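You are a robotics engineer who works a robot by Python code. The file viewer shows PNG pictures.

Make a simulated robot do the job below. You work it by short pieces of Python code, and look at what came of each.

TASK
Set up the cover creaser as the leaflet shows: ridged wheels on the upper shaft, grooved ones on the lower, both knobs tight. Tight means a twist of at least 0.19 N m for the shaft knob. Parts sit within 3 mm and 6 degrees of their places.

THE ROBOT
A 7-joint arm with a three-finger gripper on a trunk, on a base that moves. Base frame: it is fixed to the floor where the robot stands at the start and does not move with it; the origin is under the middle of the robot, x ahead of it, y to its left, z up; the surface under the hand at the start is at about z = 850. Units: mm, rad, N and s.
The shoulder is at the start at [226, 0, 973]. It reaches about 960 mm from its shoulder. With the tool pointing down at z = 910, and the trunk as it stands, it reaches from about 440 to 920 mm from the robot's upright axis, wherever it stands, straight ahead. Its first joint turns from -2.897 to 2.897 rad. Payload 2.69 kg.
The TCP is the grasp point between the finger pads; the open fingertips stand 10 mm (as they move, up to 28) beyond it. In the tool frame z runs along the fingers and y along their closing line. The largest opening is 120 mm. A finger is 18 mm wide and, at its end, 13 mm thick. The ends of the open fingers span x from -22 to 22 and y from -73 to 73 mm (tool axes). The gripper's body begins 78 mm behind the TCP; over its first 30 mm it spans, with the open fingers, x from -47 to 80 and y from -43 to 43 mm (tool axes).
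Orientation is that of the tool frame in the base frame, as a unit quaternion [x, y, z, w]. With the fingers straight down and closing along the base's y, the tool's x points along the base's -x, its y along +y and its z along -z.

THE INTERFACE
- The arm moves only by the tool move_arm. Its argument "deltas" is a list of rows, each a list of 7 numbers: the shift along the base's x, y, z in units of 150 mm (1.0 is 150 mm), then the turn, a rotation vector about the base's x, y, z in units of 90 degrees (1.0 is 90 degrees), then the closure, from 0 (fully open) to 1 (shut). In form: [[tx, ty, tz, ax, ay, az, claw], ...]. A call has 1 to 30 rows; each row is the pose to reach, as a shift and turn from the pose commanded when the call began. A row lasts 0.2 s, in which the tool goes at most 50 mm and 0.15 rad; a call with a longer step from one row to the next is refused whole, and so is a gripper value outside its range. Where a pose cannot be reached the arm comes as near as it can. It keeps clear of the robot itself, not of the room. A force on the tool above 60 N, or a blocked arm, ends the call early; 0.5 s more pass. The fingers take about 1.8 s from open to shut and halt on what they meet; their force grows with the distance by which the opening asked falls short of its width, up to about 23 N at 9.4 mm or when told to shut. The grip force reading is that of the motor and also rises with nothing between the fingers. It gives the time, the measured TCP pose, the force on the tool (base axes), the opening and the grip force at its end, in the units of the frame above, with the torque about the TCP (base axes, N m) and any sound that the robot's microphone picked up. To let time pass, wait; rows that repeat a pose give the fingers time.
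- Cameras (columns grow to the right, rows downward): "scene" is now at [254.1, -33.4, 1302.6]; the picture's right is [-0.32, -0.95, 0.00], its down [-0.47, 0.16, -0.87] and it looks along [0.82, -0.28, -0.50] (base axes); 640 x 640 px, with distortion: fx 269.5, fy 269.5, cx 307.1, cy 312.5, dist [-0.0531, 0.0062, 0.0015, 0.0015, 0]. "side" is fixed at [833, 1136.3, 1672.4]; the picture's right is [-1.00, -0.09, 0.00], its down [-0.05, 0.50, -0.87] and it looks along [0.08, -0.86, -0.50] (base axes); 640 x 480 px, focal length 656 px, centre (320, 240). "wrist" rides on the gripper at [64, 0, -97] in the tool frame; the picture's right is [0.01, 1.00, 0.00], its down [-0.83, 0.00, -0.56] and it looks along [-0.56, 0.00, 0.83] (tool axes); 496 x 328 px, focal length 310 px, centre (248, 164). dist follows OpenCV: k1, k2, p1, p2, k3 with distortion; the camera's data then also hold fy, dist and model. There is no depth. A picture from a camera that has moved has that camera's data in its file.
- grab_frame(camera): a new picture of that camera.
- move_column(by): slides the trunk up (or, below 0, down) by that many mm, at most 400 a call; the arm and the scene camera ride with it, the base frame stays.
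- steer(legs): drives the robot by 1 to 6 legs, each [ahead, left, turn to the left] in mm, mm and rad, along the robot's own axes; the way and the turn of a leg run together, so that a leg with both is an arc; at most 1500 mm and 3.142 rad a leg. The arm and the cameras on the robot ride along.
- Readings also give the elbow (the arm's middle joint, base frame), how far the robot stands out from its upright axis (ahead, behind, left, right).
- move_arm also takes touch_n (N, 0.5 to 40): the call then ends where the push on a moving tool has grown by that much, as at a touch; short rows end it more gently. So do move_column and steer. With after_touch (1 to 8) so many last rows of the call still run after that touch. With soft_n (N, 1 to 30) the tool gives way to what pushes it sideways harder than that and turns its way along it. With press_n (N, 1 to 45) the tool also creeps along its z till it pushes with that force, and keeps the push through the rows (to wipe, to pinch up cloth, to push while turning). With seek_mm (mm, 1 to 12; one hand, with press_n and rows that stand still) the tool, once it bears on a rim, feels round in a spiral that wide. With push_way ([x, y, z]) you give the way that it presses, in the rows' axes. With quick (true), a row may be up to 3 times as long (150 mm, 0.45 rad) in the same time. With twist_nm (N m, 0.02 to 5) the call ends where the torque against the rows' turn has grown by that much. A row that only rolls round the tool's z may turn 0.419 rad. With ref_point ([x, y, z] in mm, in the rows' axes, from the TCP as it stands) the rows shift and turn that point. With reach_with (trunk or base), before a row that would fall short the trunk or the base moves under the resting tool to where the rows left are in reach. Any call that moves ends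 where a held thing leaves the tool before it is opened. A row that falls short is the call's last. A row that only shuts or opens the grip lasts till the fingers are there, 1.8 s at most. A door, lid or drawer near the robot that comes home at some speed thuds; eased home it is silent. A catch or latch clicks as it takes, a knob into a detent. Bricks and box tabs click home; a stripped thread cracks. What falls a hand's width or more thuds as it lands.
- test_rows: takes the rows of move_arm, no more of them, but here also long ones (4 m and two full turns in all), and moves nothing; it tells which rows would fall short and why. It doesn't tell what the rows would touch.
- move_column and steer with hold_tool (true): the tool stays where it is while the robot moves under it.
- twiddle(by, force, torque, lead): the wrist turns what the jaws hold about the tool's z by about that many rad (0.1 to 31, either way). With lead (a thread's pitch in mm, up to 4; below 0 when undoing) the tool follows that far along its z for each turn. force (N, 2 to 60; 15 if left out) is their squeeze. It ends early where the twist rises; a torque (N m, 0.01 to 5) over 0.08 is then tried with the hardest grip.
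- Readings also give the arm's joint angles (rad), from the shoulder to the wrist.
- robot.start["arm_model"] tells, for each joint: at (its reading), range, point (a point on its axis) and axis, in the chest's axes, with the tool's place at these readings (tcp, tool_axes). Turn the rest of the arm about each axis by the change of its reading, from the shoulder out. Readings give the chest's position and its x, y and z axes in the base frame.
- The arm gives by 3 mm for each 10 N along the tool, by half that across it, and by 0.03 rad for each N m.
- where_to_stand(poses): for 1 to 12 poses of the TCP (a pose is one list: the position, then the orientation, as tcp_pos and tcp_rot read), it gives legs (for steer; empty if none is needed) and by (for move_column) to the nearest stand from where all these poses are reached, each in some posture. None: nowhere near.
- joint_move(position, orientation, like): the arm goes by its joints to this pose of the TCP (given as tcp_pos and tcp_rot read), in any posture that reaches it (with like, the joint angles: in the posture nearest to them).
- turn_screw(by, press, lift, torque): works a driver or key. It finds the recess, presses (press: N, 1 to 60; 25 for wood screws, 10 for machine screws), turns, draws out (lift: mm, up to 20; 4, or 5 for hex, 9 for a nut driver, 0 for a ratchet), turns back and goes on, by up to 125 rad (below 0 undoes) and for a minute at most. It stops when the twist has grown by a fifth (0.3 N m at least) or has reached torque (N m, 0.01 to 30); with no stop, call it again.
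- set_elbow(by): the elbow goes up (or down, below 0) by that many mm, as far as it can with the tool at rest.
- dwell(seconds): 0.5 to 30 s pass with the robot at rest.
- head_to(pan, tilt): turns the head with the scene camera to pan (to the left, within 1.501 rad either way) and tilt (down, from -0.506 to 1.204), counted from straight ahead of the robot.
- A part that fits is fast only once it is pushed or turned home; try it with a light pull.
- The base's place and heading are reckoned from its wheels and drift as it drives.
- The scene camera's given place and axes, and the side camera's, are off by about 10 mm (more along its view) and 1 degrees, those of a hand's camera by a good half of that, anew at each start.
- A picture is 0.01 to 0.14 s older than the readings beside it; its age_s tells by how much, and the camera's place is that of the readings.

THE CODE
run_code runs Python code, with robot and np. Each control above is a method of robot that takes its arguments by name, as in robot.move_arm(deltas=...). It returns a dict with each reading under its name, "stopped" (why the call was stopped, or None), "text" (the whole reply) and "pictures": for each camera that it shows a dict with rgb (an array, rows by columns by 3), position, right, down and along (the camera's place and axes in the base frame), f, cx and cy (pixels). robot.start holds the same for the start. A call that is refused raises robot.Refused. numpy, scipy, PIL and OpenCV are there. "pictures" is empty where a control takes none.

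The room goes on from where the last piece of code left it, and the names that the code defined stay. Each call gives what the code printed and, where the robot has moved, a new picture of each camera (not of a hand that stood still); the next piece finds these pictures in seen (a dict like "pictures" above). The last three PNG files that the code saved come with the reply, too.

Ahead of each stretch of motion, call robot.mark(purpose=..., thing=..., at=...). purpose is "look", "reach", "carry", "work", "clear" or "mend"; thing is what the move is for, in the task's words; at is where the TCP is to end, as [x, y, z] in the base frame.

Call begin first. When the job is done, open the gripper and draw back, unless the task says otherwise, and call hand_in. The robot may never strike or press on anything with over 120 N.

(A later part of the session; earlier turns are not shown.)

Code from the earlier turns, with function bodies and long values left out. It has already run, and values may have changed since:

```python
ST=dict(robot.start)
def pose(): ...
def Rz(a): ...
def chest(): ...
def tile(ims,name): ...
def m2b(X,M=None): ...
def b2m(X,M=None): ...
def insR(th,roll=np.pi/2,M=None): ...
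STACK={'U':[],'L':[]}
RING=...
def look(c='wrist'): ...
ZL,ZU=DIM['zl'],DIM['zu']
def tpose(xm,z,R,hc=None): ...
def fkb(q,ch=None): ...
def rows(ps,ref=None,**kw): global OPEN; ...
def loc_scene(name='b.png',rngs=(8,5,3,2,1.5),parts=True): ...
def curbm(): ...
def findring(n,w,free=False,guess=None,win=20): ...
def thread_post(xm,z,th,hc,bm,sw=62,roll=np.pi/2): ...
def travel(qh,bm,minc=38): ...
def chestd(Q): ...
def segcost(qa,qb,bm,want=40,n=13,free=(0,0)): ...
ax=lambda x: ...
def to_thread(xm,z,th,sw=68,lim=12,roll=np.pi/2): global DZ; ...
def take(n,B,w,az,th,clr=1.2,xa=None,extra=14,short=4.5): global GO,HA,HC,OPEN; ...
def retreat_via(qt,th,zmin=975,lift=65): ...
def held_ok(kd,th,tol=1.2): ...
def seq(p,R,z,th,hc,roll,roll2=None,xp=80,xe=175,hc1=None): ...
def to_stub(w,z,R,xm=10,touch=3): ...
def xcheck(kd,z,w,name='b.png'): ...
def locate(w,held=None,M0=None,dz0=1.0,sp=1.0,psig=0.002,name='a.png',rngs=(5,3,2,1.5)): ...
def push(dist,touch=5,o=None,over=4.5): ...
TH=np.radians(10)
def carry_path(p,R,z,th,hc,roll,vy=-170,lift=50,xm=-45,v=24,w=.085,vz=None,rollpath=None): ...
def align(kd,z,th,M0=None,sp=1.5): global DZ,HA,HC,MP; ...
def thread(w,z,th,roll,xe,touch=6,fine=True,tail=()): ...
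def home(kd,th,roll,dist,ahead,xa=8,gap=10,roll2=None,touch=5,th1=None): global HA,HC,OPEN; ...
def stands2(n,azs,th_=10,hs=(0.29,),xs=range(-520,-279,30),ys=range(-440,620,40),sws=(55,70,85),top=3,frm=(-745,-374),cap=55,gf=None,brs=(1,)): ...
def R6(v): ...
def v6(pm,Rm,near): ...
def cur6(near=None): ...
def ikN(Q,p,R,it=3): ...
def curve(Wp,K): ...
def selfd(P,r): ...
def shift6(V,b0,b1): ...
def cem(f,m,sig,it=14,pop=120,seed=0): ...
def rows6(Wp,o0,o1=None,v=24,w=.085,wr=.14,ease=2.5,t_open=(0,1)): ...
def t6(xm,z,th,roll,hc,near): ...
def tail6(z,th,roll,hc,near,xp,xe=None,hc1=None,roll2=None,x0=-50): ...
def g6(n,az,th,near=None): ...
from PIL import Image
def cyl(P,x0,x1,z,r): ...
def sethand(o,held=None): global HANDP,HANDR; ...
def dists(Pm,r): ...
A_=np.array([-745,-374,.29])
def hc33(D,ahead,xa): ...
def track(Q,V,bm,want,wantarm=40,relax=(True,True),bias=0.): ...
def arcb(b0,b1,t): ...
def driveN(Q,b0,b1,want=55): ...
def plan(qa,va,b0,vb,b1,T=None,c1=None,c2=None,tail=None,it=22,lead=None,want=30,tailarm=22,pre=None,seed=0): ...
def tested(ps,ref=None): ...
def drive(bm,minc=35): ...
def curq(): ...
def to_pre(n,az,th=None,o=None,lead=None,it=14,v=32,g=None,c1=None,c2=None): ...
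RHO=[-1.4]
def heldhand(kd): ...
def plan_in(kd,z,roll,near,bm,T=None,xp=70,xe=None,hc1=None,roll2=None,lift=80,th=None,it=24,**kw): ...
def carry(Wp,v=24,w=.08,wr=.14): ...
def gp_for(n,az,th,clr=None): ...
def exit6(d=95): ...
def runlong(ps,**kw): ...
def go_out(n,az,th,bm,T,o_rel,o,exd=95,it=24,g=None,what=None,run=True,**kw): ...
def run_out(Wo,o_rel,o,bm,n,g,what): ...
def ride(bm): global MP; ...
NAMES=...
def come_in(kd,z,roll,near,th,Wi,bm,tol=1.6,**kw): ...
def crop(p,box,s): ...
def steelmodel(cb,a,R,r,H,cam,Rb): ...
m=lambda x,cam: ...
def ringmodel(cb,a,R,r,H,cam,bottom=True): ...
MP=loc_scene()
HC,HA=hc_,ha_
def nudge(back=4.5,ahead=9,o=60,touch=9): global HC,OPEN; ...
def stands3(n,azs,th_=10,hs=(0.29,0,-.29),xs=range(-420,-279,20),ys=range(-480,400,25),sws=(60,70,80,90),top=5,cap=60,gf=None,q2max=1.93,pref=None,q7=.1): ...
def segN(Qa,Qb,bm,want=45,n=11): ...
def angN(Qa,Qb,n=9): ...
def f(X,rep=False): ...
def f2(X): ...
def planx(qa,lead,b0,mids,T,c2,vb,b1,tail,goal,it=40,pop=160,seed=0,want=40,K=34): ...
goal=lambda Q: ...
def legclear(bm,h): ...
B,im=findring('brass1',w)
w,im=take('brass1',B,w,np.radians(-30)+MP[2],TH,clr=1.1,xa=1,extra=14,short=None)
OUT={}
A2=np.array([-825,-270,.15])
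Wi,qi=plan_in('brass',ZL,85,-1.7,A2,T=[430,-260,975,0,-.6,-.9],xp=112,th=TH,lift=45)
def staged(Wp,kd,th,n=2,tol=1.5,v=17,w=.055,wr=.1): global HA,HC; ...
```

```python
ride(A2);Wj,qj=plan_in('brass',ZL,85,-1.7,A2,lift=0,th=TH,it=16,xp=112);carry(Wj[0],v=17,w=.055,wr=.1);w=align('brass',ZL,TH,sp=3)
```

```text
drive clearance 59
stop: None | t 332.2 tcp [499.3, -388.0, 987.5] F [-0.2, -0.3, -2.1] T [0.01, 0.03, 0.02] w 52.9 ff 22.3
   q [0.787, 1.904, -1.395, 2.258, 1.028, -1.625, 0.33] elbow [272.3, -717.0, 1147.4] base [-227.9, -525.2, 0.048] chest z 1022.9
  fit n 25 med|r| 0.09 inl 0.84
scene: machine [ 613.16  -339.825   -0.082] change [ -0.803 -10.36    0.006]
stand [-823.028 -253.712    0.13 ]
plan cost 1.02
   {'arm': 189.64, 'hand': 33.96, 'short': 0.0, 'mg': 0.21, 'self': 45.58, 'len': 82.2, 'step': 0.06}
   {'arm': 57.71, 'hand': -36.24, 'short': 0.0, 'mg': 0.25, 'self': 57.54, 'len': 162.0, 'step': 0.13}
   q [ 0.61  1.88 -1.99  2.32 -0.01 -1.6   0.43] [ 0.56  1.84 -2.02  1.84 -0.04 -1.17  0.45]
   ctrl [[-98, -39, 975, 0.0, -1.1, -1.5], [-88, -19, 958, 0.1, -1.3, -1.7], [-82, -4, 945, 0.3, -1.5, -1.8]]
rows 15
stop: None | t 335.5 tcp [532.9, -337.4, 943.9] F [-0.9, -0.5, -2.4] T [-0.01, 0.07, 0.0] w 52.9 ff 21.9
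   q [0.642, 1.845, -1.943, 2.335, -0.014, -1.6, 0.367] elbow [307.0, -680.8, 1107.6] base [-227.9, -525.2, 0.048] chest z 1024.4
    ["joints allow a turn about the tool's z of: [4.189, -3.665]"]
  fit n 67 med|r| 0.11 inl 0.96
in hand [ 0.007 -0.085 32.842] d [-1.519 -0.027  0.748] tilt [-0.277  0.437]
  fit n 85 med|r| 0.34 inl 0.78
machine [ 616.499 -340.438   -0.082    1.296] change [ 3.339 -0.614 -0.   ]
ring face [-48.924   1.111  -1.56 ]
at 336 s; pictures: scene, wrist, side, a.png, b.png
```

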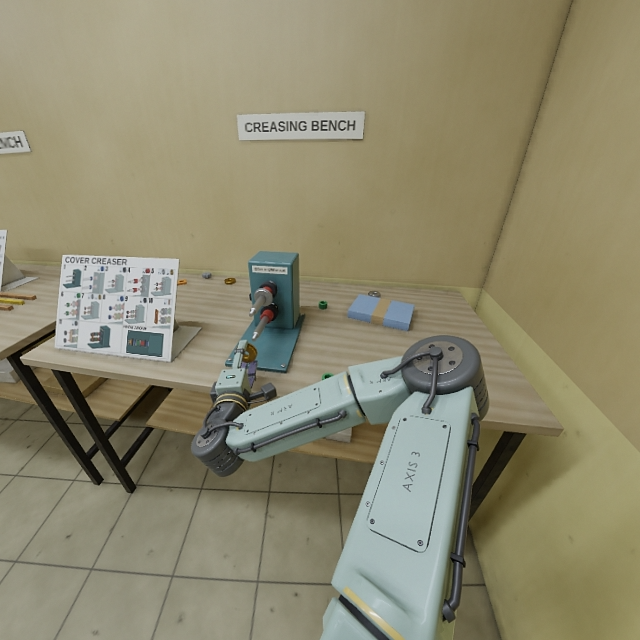

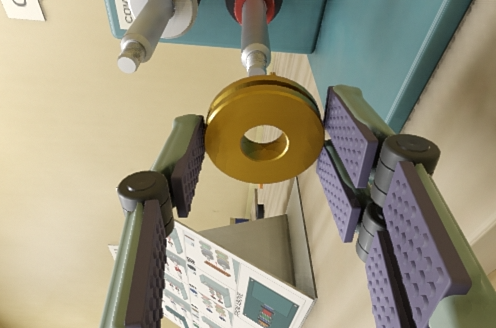

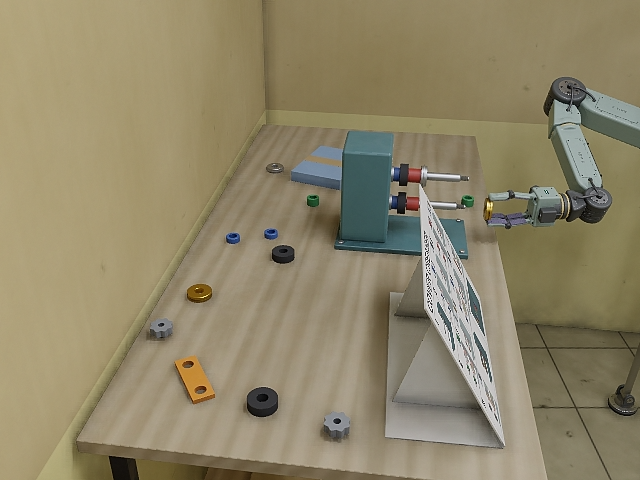

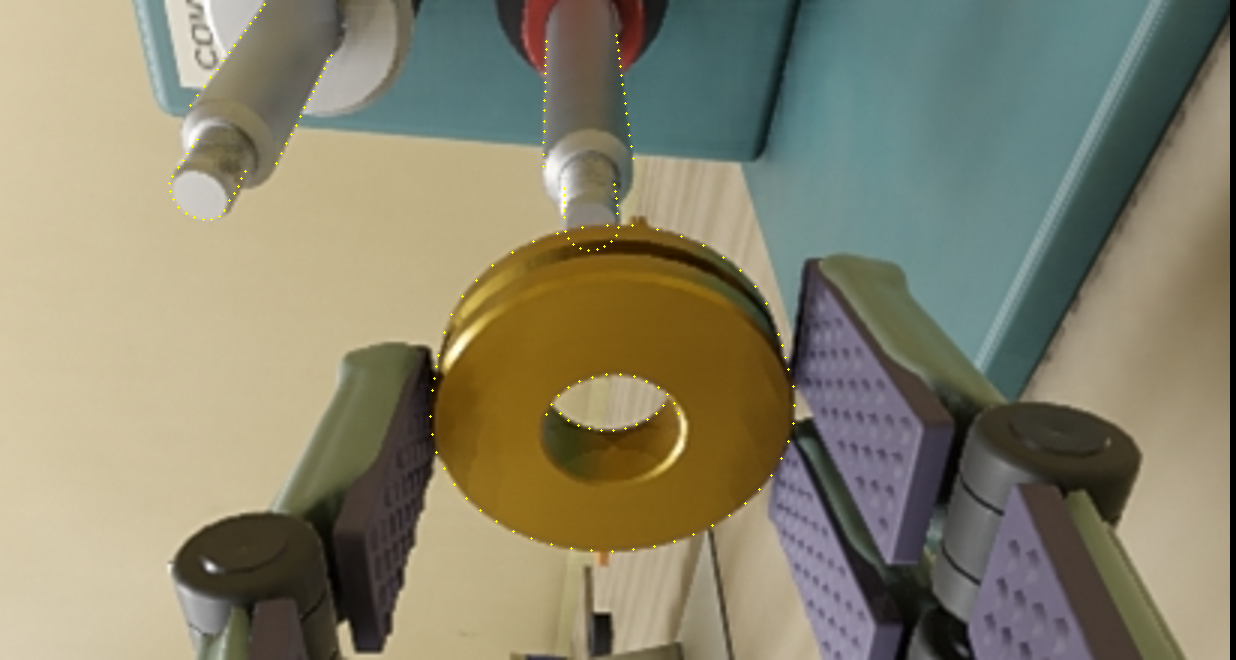

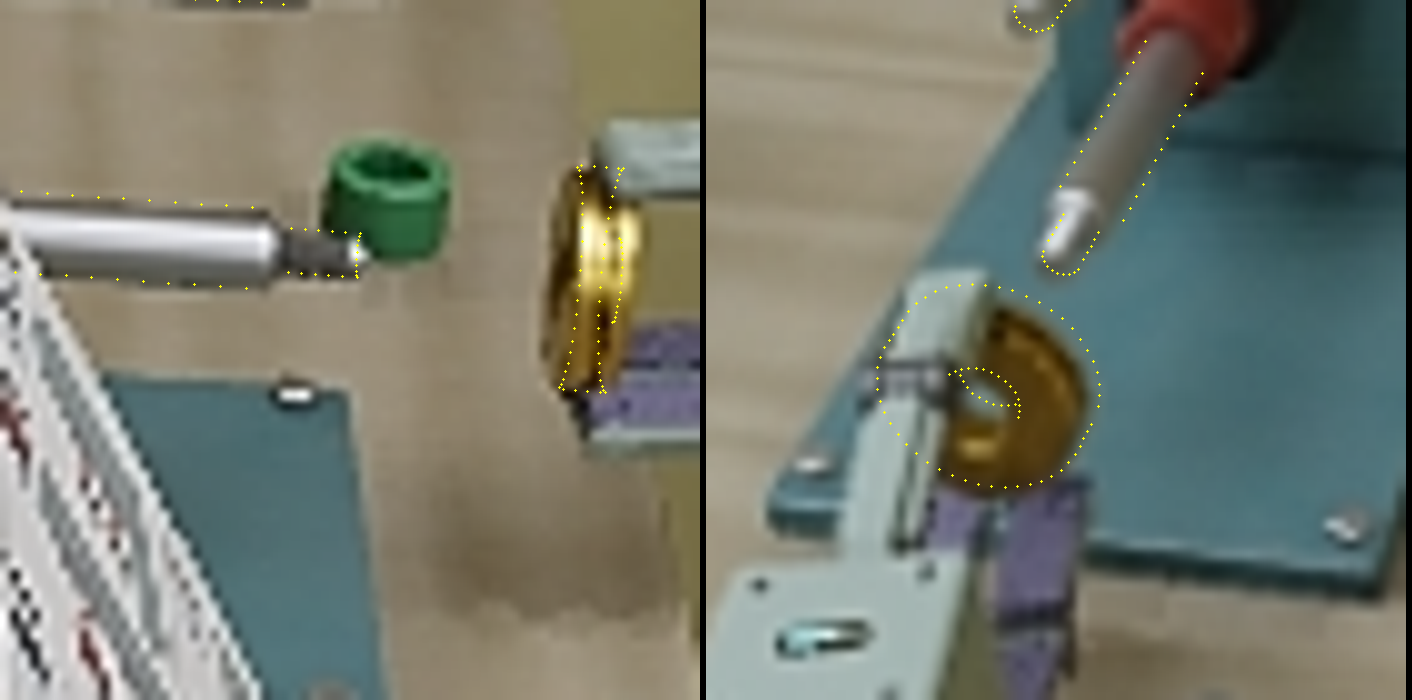

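```python
Ms=loc_scene();M1,dz1=locate(w,'brass',sp=3,psig=.02);print(dz1)
```

```text
fit n 54 med|r| 0.16 inl 0.93
scene: machine [ 615.473 -338.737   -0.086] change [-1.026  1.702 -0.004]
  fit n 85 med|r| 0.31 inl 0.80
machine [ 617.351 -340.056   -0.09     1.346] change [ 0.852  0.382 -0.008]
1.3456385826570472
at 336 s; pictures: b.png, a.png
```

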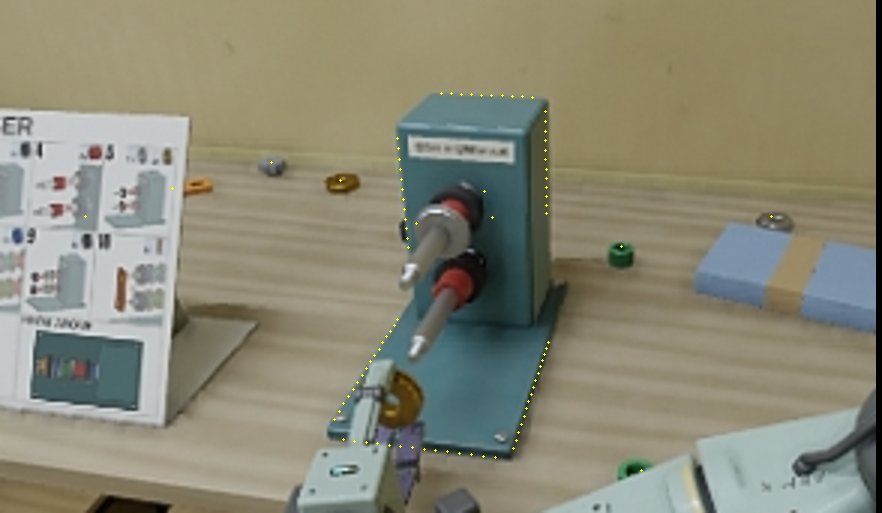

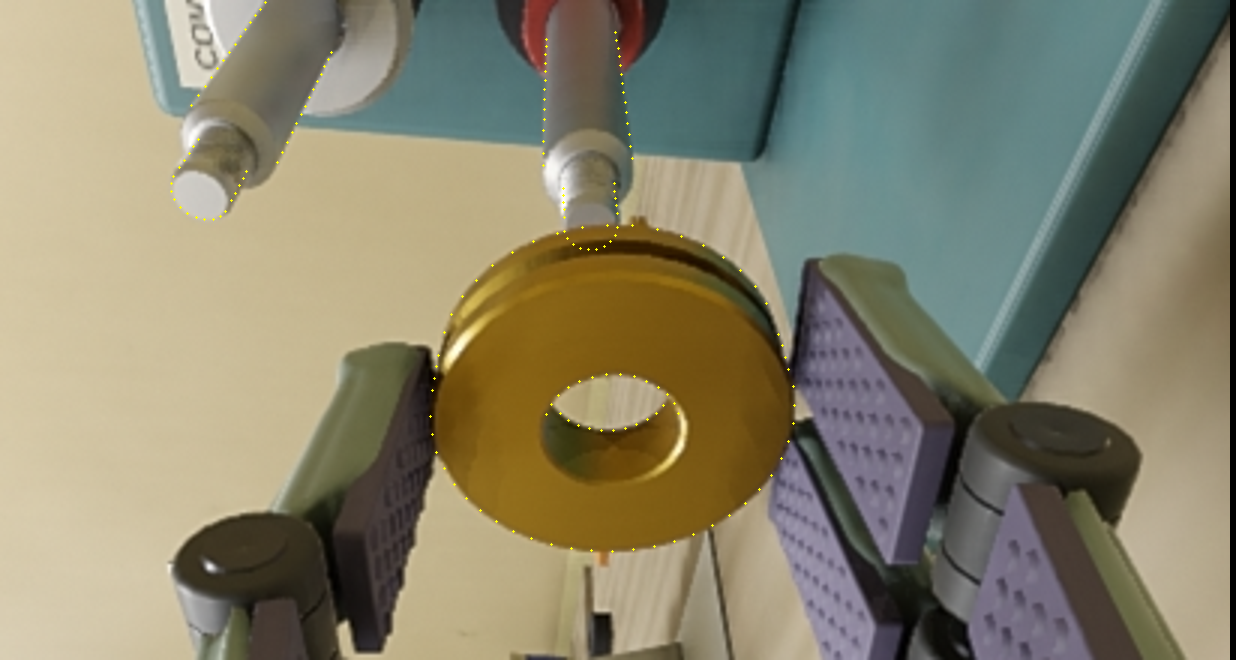

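```python
MP=np.array([617.0,-339.9,-.087]);DZ=1.3;rl=np.radians(85);Rn=insR(TH,rl)
robot.mark(purpose='work',thing='slide grooved wheel home on the lower shaft',at=[float(v) for v in tpose(112,ZL,Rn)])
r,xm=thread(w,ZL,TH,rl,108,touch=9)
if xm>105: r=nudge(back=4.6,ahead=9)
s=look('side');Image.fromarray(crop(s,(380,145,500,235),8)).save('b.png')
```

```text
stop: None | t 342.9 tcp [687.7, -351.4, 945.6] F [-2.1, -4.1, -4.3] T [0.02, 0.09, -0.04] w 52.9 ff 21.7
   q [0.599, 1.822, -1.962, 1.871, -0.03, -1.189, 0.389] elbow [316.4, -670.1, 1100.3] base [-227.9, -525.2, 0.048] chest z 1021.7
    ["joints allow a turn about the tool's z of: [6.283, -3.84]"]
ring face at 103.8
at 343 s; pictures: scene, wrist, side, b.png
```

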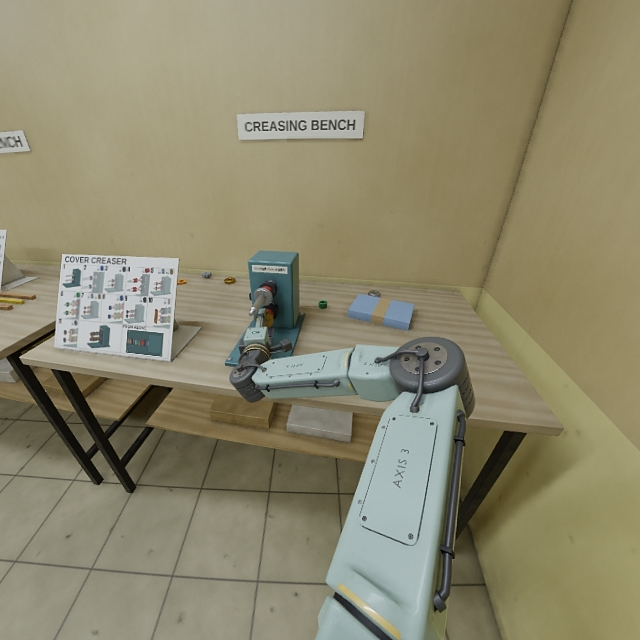

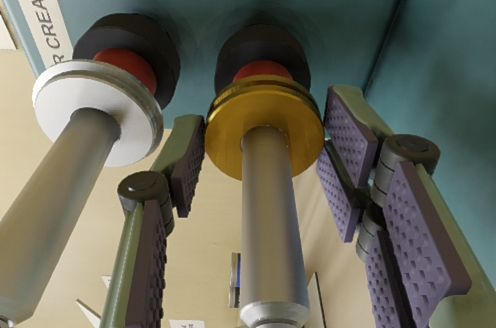

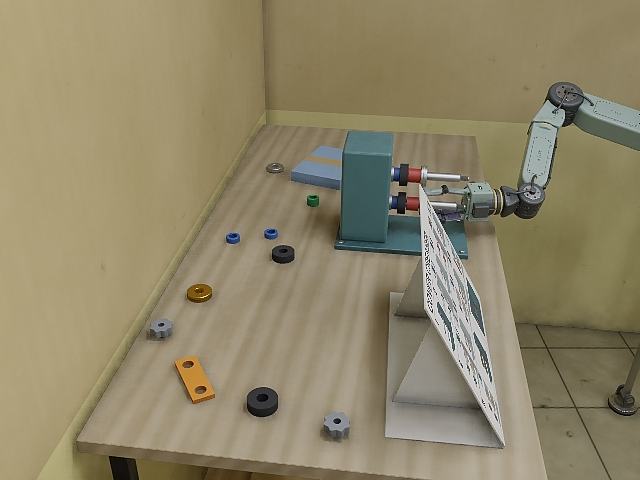

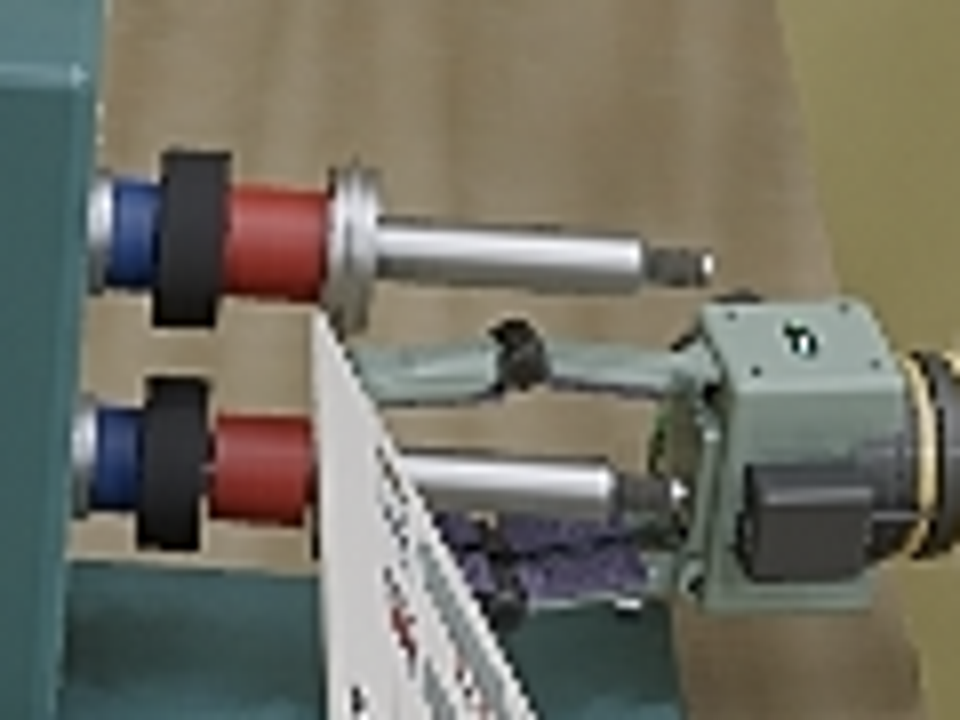

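```python
r=nudge(back=4.4,ahead=14,o=59,touch=10);w=look();Image.fromarray(crop(w,(20,0,420,200),3)).save('a.png')
s=look('side');Image.fromarray(crop(s,(380,145,500,235),8)).save('b.png')
```

```text
stop: None | t 344.9 tcp [685.9, -350.3, 945.9] F [0.0, -1.2, 0.4] T [-0.05, 0.08, 0.01] w 53.4 ff 22.6
   q [0.602, 1.824, -1.958, 1.883, -0.021, -1.197, 0.384] elbow [312.9, -673.7, 1103.3] base [-227.9, -525.2, 0.048] chest z 1021.8
    ["joints allow a turn about the tool's z of: [6.283, -3.84]"]
stop: stopped in row 7: the force on the tool changed by as much as was asked; the commanded pose now lies on the row's line, as far along as the tool got | t 346.8 tcp [688.6, -350.1, 944.4] F [-1.8, -0.8, 0.1] T [0.0, 0.05, -0.05] w 53.4 ff 22.6
   q [0.6, 1.817, -1.957, 1.873, -0.026, -1.19, 0.38] elbow [314.9, -673.5, 1098.8] base [-227.8, -525.2, 0.048] chest z 1021.8
    ["joints allow a turn about the tool's z of: [6.283, -3.84]", "stopped in row 7: the force on the tool changed by as much as was asked; the commanded pose now lies on the row's line, as far along as the tool got"]
ring face at 106.4
at 347 s; pictures: scene, wrist, side, a.png, b.png
```

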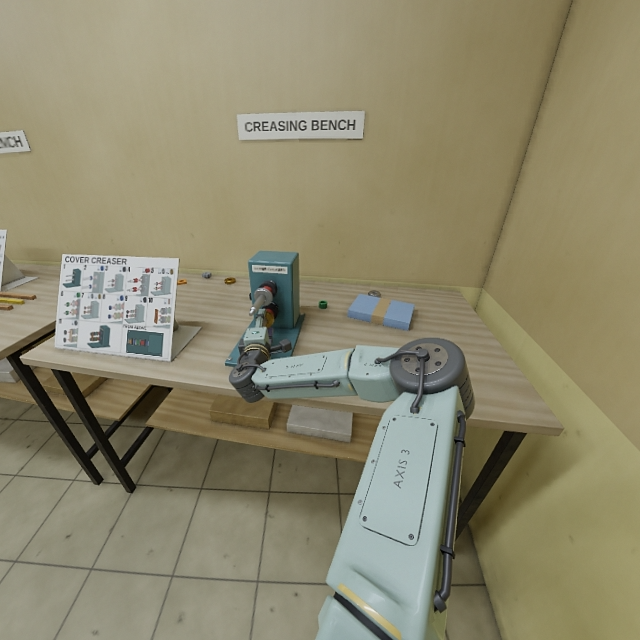

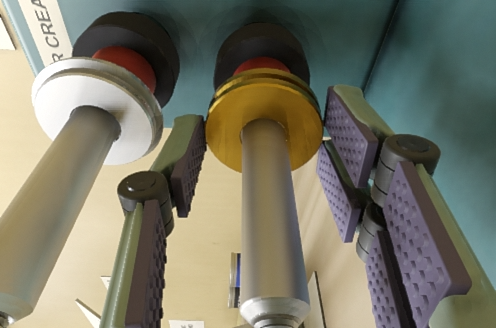

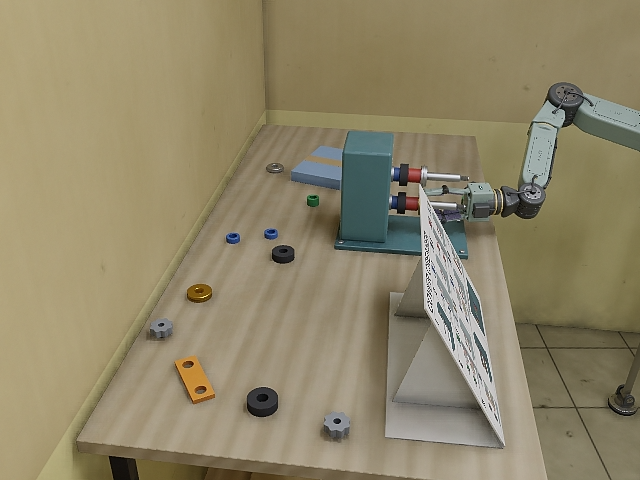

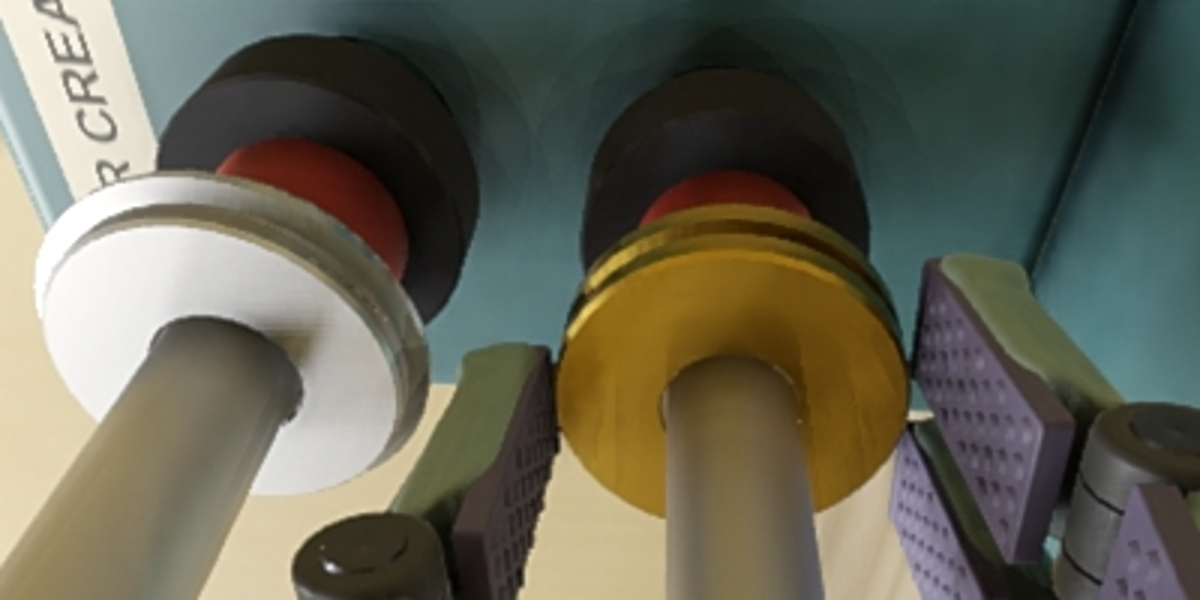

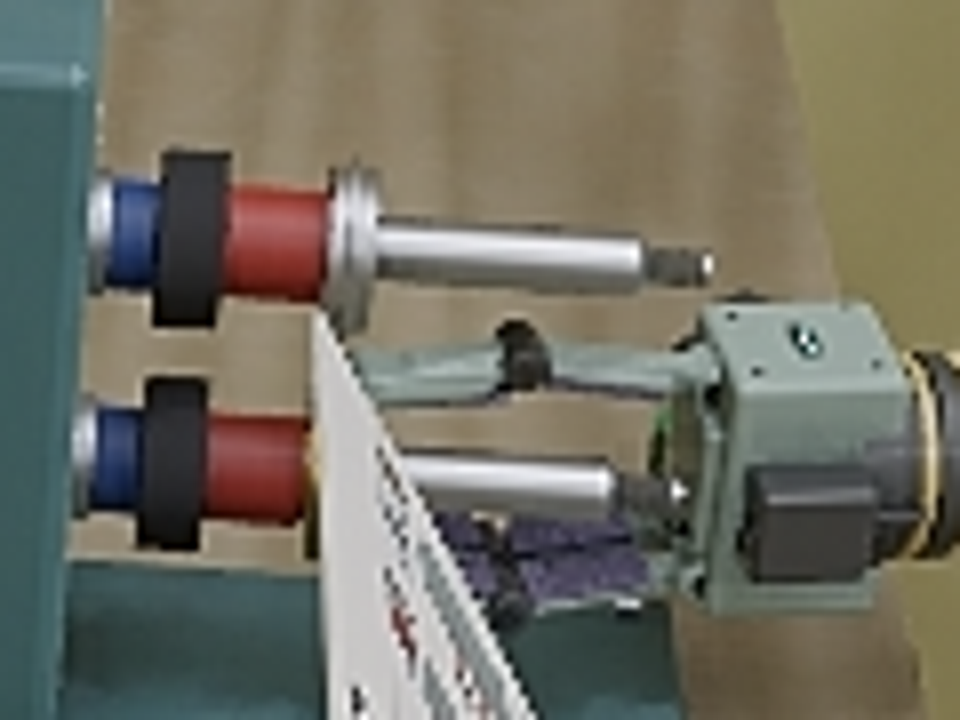

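```python
STACK['L'].append((14,27));T20=np.radians(20);RING['green']=(16.9,9.9,20.6);OUT={}
for az in (45,75):
    sethand(58);va=cur6(RHO[0]);ex=va+[-45,-12,0,0,0,0];g,pre=g6('green2',az,T20)
    OUT[az]=plan(curq(),va,curbm(),pre,curbm(),lead=ex,c1=np.array([-20,-90,970,.2,-1.2,-1.6]),c2=np.array([-50,-190,980,.3,-.6,-1.3]),tail=np.array([pre+(g-pre)*u for u in(.5,1)]),it=20)
```

```text
plan cost 1.73
   {'arm': 68.43, 'hand': 10.38, 'short': 0.0, 'mg': 0.24, 'self': 26.39, 'len': 266.17, 'step': 0.12}
   {'arm': 182.57, 'hand': 2.86, 'short': 0.0, 'mg': 0.33, 'self': 33.05, 'len': 58.0, 'step': 0.05}
   q [ 1.14  1.83 -1.46  1.74  1.86 -1.29 -0.03] [ 1.09  1.77 -1.55  1.73  1.78 -1.21 -0.01]
   ctrl [[27, -16, 944, 0.3, -1.5, -1.8], [15, -63, 944, 0.2, -1.2, -1.4], [-11, -134, 941, 0.1, -0.7, -1.0], [-49, -226, 939, 0.2, -0.2, -0.8]]
plan cost 1.82
   {'arm': 68.49, 'hand': 10.37, 'short': 0.0, 'mg': 0.16, 'self': 22.79, 'len': 268.58, 'step': 0.13}
   {'arm': 196.03, 'hand': 2.86, 'short': 0.0, 'mg': 0.34, 'self': 36.83, 'len': 58.0, 'step': 0.04}
   q [ 1.07  1.83 -1.5   1.53  2.05 -1.38 -0.71] [ 1.04  1.77 -1.58  1.56  1.98 -1.29 -0.68]
   ctrl [[27, -16, 944, 0.3, -1.5, -1.8], [16, -62, 945, 0.1, -1.1, -1.5], [-5, -136, 941, 0.2, -0.6, -1.3], [-38, -233, 939, 0.3, -0.1, -1.3]]
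at 347 s; pictures: none, as the robot has not moved
```

```python
Wo=OUT[45][0];g,pre=g6('green2',45,T20);ps=[(*pose(),59)]+rows6(Wo[0],59,50,v=32,w=.12,wr=.145,ease=2,t_open=(.4,1))
robot.mark(purpose='reach',thing='green spacer',at=[float(v) for v in m2b(g[:3])]);r=runlong(ps);RHO[0]=pre[5];w=look();B,im=findring('green2',w,free=True);tile([im],'a.png')
```

```text
stop: None | t 351.2 tcp [549.0, -560.7, 941.7] F [0.7, -0.2, -0.2] T [0.0, -0.01, -0.01] w 50.9 ff 0.0
   q [1.141, 1.77, -1.379, 1.742, 1.801, -1.372, -0.009] elbow [190.7, -810.7, 1099.7] base [-227.9, -525.2, 0.048] chest z 1022.1
    ["joints allow a turn about the tool's z of: [3.142, -2.967]"]
  fit n 75 med|r| 0.12 inl 0.96
green2 at [ 564.84 -541.56   16.94    9.86   20.17  849.9 ] shift [-3.24  3.13]
at 351 s; pictures: scene, wrist, side, a.png
```

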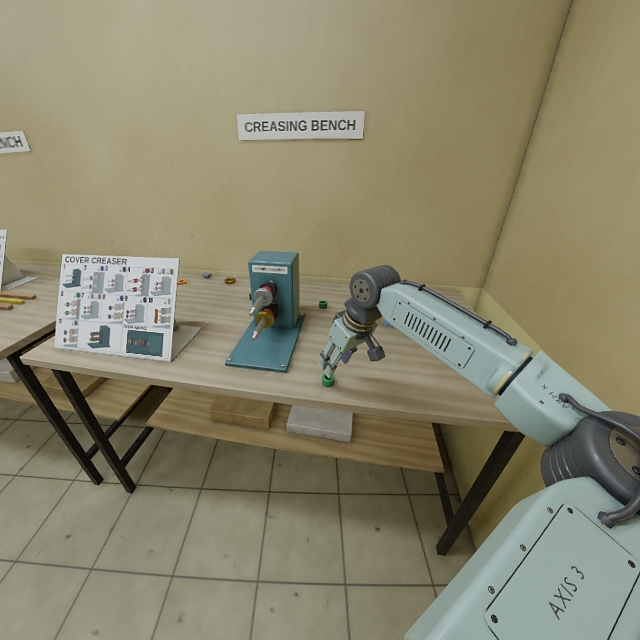

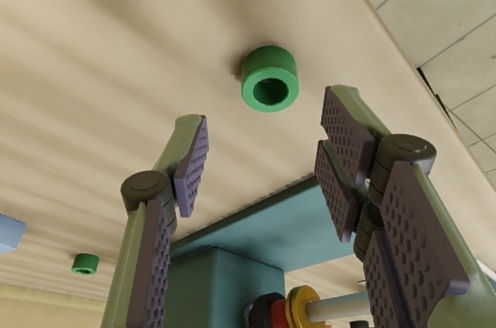

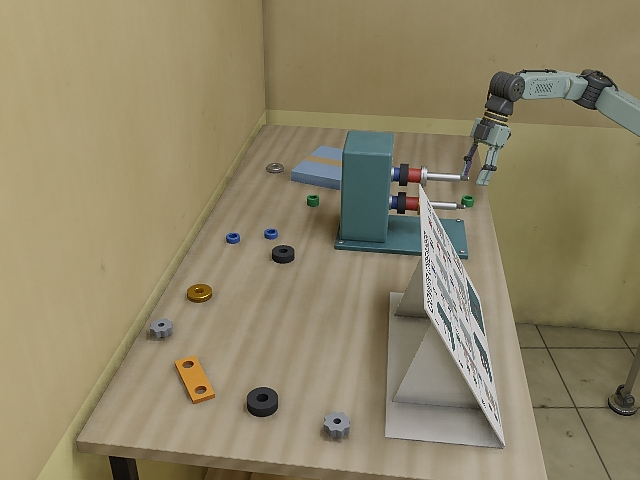

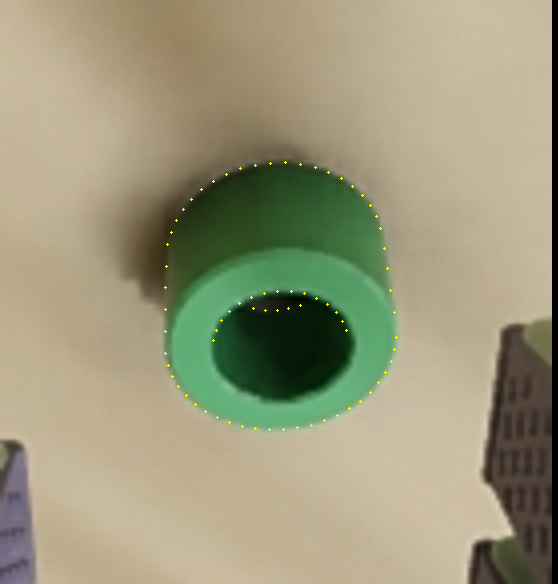

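```python
RING['green']=(16.93,9.9,20.2);B[2]=849.8
w,im=take('green2',B,w,np.radians(45)+MP[2],T20,clr=1.5,xa=4,extra=16,short=None);tile([im],'c.png')
Wi,qi=plan_in('green',ZL,85,-1.7,None,xp=98,th=T20,lift=60)
robot.mark(purpose='carry',thing='green spacer to the lower shaft',at=[float(v) for v in m2b(Wi[-1][-1][:3])]);carry(Wi[0],v=22,w=.075,wr=.12);w=align('green',ZL,T20,sp=3)
```

```text
stop: None | t 353.4 tcp [559.2, -545.3, 884.4] F [0.4, -0.8, -0.8] T [0.01, 0.02, 0.01] w 33.6 ff 23.1
   q [1.105, 1.698, -1.464, 1.761, 1.71, -1.299, 0.017] elbow [203.3, -809.1, 1070.8] base [-227.9, -525.2, 0.048] chest z 1021.5
    ["joints allow a turn about the tool's z of: [3.142, -2.967]"]
  fit n 56 med|r| 0.15 inl 0.95
in hand [ 6.038  0.204 33.771] d [-0.58   0.204 -1.424] tilt [-0.256  0.82 ]
plan cost 1.93
   {'arm': 180.67, 'hand': 8.1, 'short': 0.0, 'mg': 0.2, 'self': 38.4, 'len': 245.83, 'step': 0.17}
   {'arm': 62.72, 'hand': -29.19, 'short': 0.0, 'mg': 0.32, 'self': 68.2, 'len': 148.0, 'step': 0.12}
   q [ 0.84  1.62 -1.85  2.35 -0.19 -1.31  0.15] [ 0.75  1.62 -1.82  1.89 -0.18 -0.94  0.2 ]
   ctrl [[-40, -210, 944, 0.2, -0.2, -0.8], [-49, -149, 940, 0.3, -0.6, -1.1], [-64, -77, 942, 0.4, -1.0, -1.6], [-84, -6, 945, 0.5, -1.4, -2.0]]
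rows 21
stop: None | t 357.9 tcp [533.3, -338.6, 945.7] F [-0.7, -0.4, 0.2] T [-0.03, -0.01, -0.02] w 33.6 ff 23.4
   q [0.846, 1.655, -1.822, 2.37, -0.145, -1.325, 0.157] elbow [273.4, -746.7, 1042.4] base [-227.9, -525.2, 0.048] chest z 1020.1
    ["joints allow a turn about the tool's z of: [4.363, -3.665]"]
  fit n 55 med|r| 0.11 inl 0.95
in hand [ 5.623  0.126 34.409] d [-0.416 -0.077  0.638] tilt [-0.112  0.406]
  fit n 65 med|r| 0.41 inl 0.82
machine [ 614.605 -338.659   -0.087    0.658] change [-2.395  1.241 -0.   ]
ring face [-47.099  -1.175  -0.105]
at 358 s; pictures: scene, wrist, side, c.png, a.png, b.png
```

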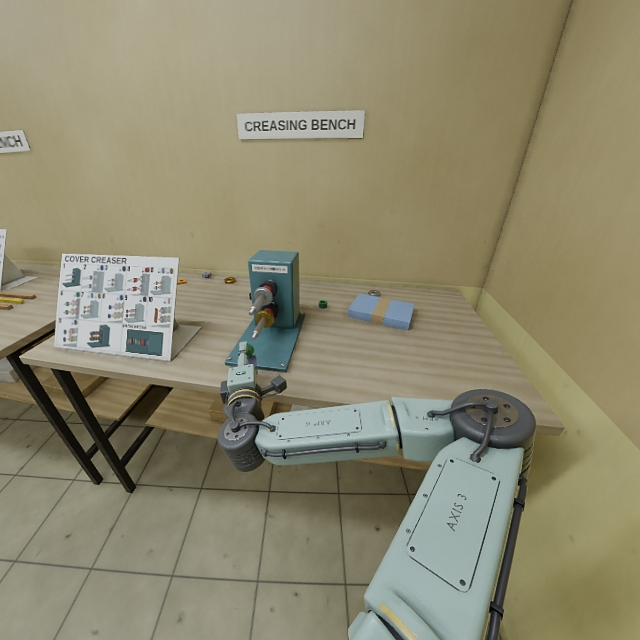

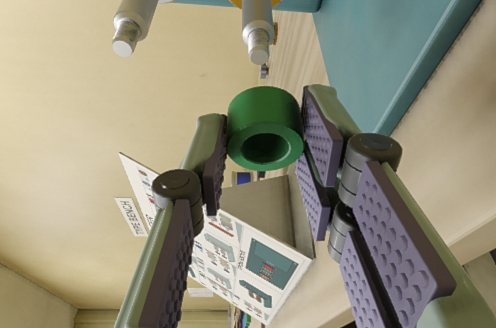

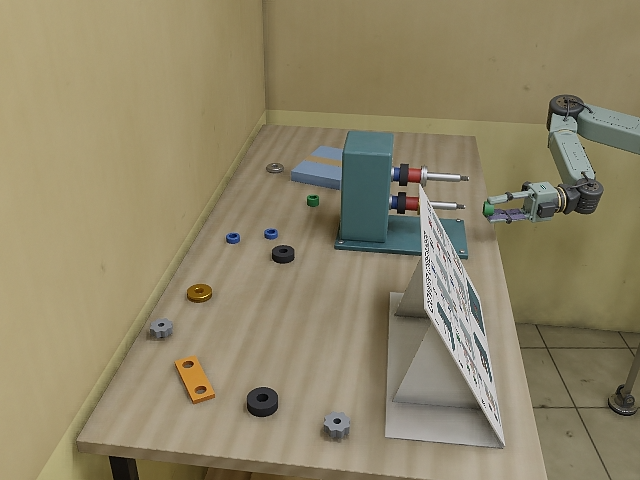

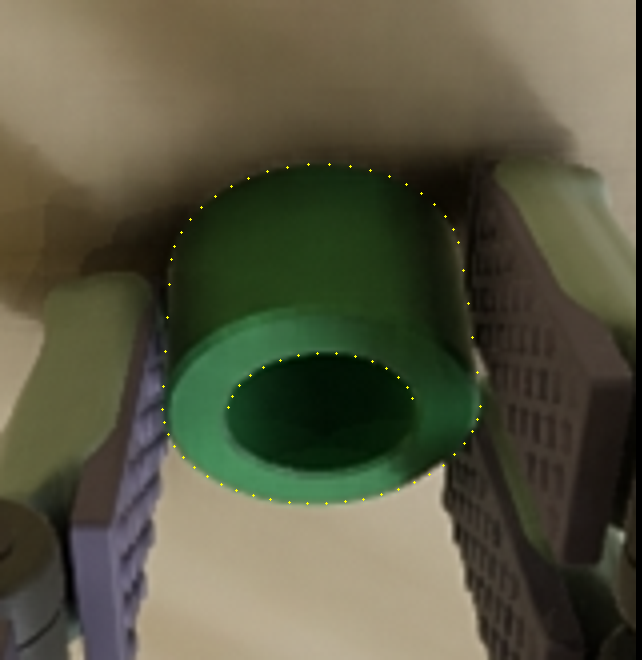

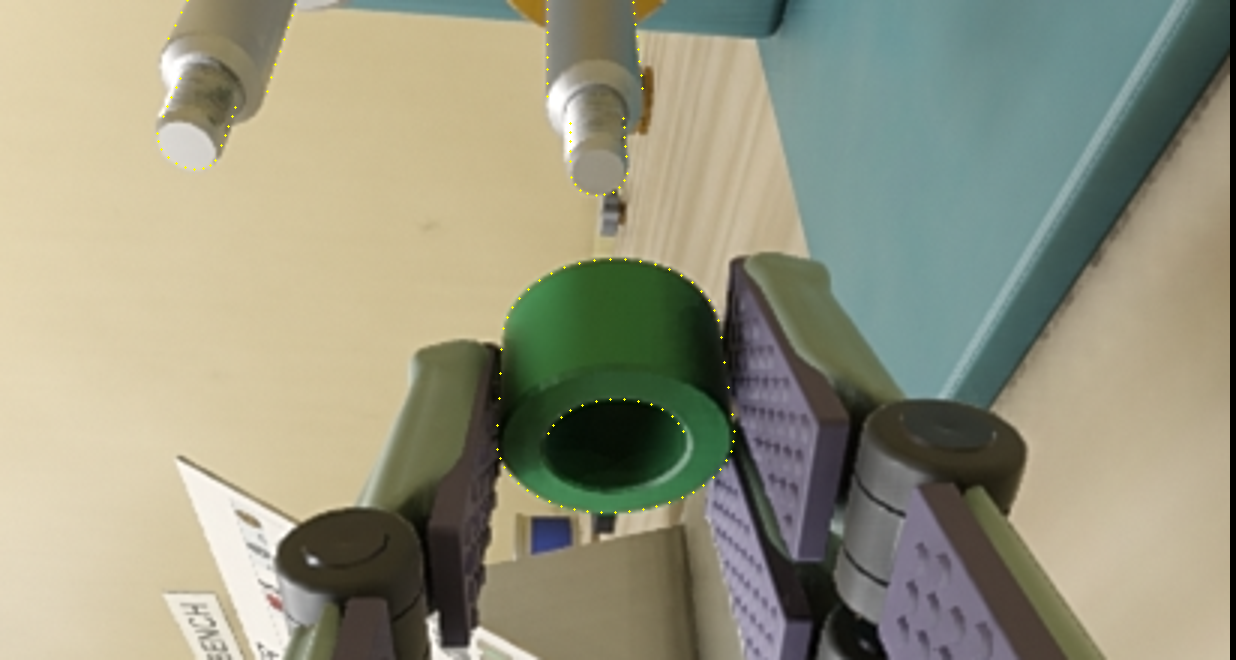

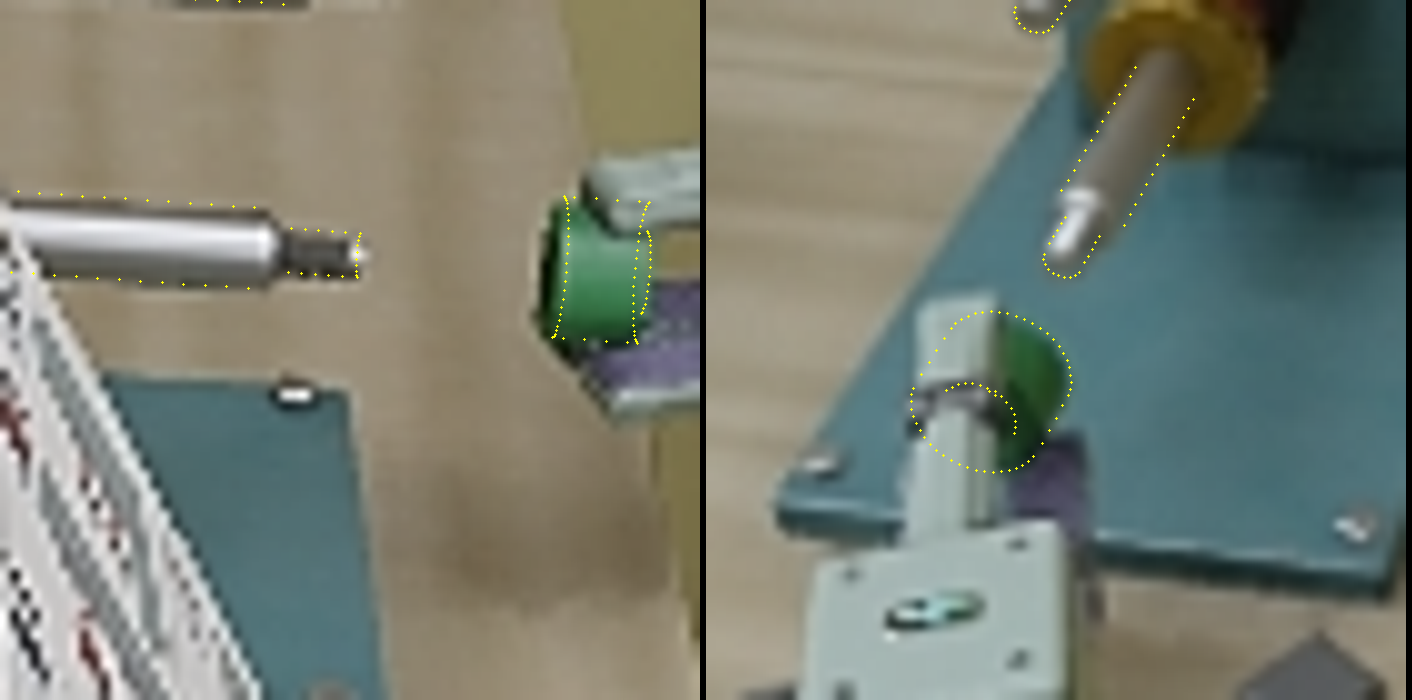

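```python
def slide_home(kd,z,th,roll,seat,touch=10):
    rl=np.radians(roll);robot.mark(purpose='work',thing='slide '+NAMES[kd]+' home on the '+('upper' if z>1000 else 'lower')+' shaft',at=[float(v) for v in tpose(seat,z,insR(th,rl))])
    r,xm=thread(w,z,th,rl,seat-4,touch=touch,tail=tuple(seat+d for d in(-2.4,-.8,.8,2.4,4,5.6,7.2)));s=look('side');Image.fromarray(crop(s,(380,145,500,235),8)).save('b.png');return r,xm
r,xm=slide_home('green',ZL,T20,85,97.5)
```

```text
stop: stopped in row 23: the force on the tool changed by as much as was asked; the commanded pose now lies on the row's line, as far along as the tool got | t 366.1 tcp [677.0, -352.3, 945.3] F [-3.6, -2.3, 1.6] T [0.0, -0.02, -0.03] w 33.6 ff 22.7
   q [0.763, 1.662, -1.813, 1.925, -0.15, -0.956, 0.22] elbow [292.6, -722.8, 1043.4] base [-227.8, -525.2, 0.048] chest z 1018.8
    ["joints allow a turn about the tool's z of: [6.283, -3.84]", "stopped in row 23: the force on the tool changed by as much as was asked; the commanded pose now lies on the row's line, as far along as the tool got"]
ring face at 97.6
at 366 s; pictures: scene, wrist, side, b.png
```

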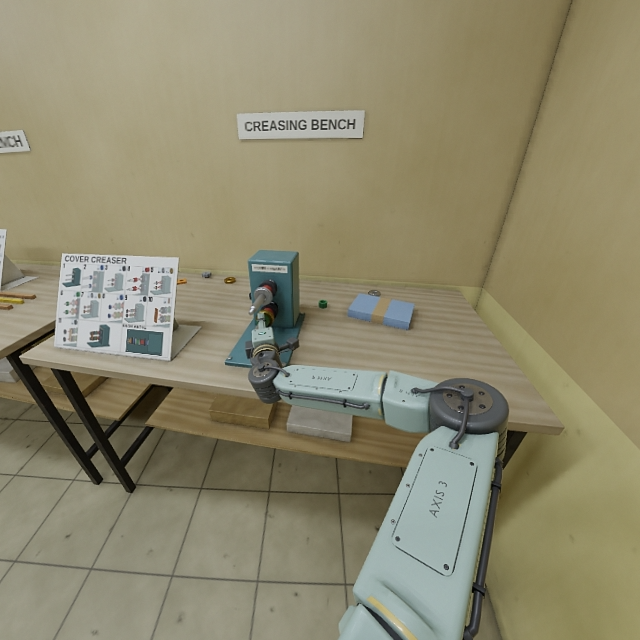

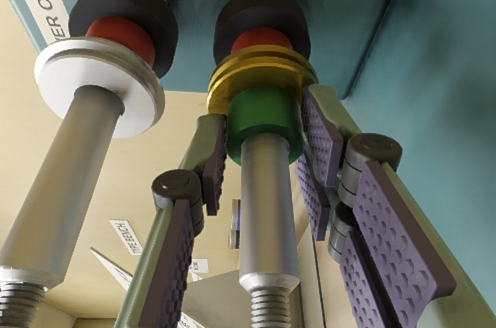

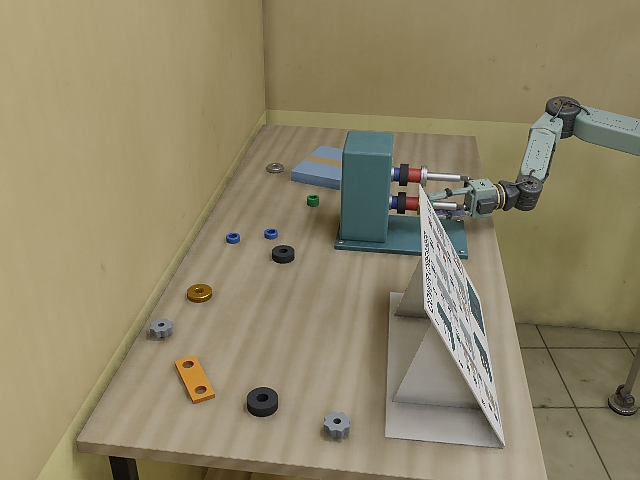

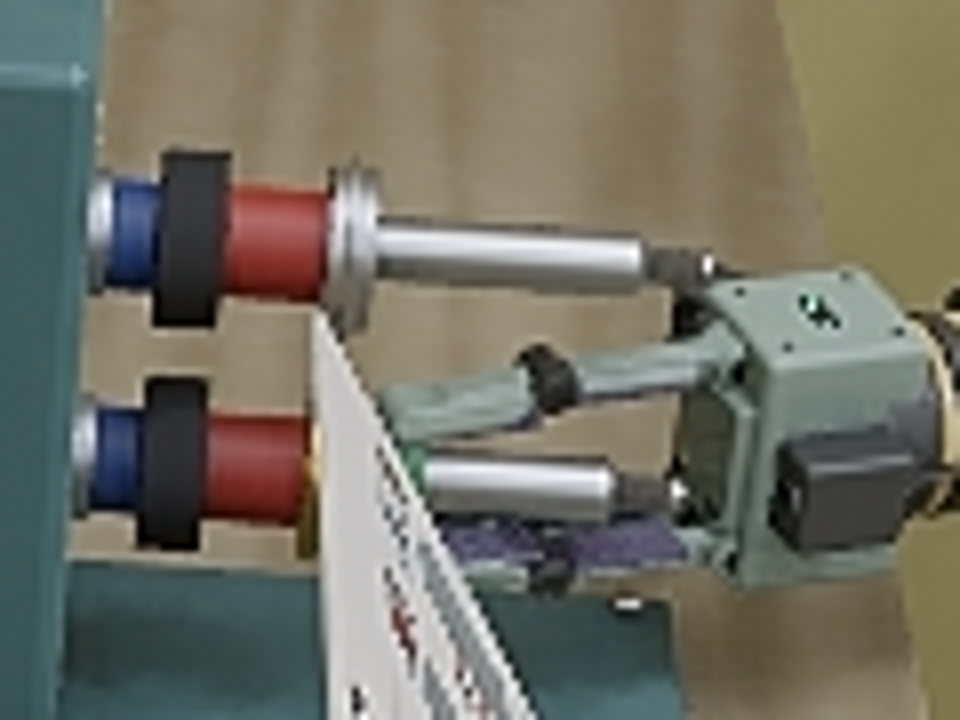

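```python
STACK['L'].append((22,17))
def chm(bm): return np.array([bm[0],bm[1],ST['chest position'][2]])+Rz(bm[2])@[121.7,-1,0],Rz(bm[2])
print(b2m(chest()[0]),chm(curbm())[0],b2m(pose()[0]),b2m(fkb(curq())[0]))
sethand(50);near=lambda c:-.04*np.hypot(c[2]-A2[0],c[3]-A2[1])
_=stands3('green1',[30,45,60],20,hs=(.13,),xs=range(-600,-299,30),ys=range(-440,-200,30),sws=(-75,-90),top=6,pref=near,cap=70)
```

```text
[-699.62 -244.28 1018.8 ] [-702.28 -243.67 1018.8 ] [ 63.34  -8.17 945.3 ] [ 63.43 -10.35 944.94]
green1 az,h,bx,by,sw (45, 0.13, -570, -260, -75) arm 87 (20) hand 77 [ 0.52  1.79 -1.76  0.85  1.98 -1.25 -0.36]
green1 az,h,bx,by,sw (45, 0.13, -570, -260, -90) arm 87 (21) hand 77 [ 0.52  1.69 -1.52  0.85 -1.41  1.36  2.82]
green1 az,h,bx,by,sw (45, 0.13, -570, -260, -75) arm 87 (21) hand 77 [ 0.52  1.79 -1.76  0.85 -1.16  1.25  2.78]
green1 az,h,bx,by,sw (45, 0.13, -570, -260, -90) arm 87 (20) hand 77 [ 0.52  1.69 -1.52  0.85  1.73 -1.36 -0.33]
green1 az,h,bx,by,sw (45, 0.13, -570, -230, -75) arm 87 (21) hand 77 [ 0.56  1.8  -1.76  0.85 -1.15  1.26  2.74]
green1 az,h,bx,by,sw (45, 0.13, -570, -230, -75) arm 87 (20) hand 77 [ 0.56  1.8  -1.76  0.85  2.   -1.26 -0.4 ]
at 366 s; pictures: none, as the robot has not moved
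```

```python
def exit6(d=95):
    va=cur6(RHO[0]);ex=va.copy();ex[:3]-=d*R6(va)[0][:,2];return va,ex
bG=np.array([-545,-275,.13]);Wo,g=go_out('green1',45,T20,bG,[30,-150,975,.25,-.6,-1.1],44,50,exd=55,run=False)
```

```text
plan cost 1.75
   {'arm': 70.14, 'hand': 7.79, 'short': 0.5, 'mg': 0.19, 'self': 31.39, 'len': 181.14, 'step': 0.19}
   {'drive': 56.23}
   {'arm': 98.85, 'hand': 55.67, 'short': 0.0, 'mg': 0.2, 'self': 36.44, 'len': 22.4, 'step': 0.04}
   {'arm': 87.58, 'hand': 2.11, 'short': 0.0, 'mg': 0.33, 'self': 64.66, 'len': 58.0, 'step': 0.04}
   q [ 0.87  1.93 -1.63  1.57  1.56 -0.99 -0.1 ] [ 0.64  1.84 -1.6   1.07  1.9  -1.34 -0.22] [ 0.59  1.77 -1.64  1.03  1.85 -1.27 -0.23]
   ctrl [[12, -27, 947, 0.5, -1.4, -2.0], [41, -83, 929, 0.2, -1.1, -1.7], [78, -155, 951, 0.2, -0.6, -1.0]]
   ctrl [[362, -169, 945, 0.2, -0.4, -0.9], [372, -165, 939, 0.2, -0.2, -0.8]]
at 366 s; pictures: none, as the robot has not moved
```

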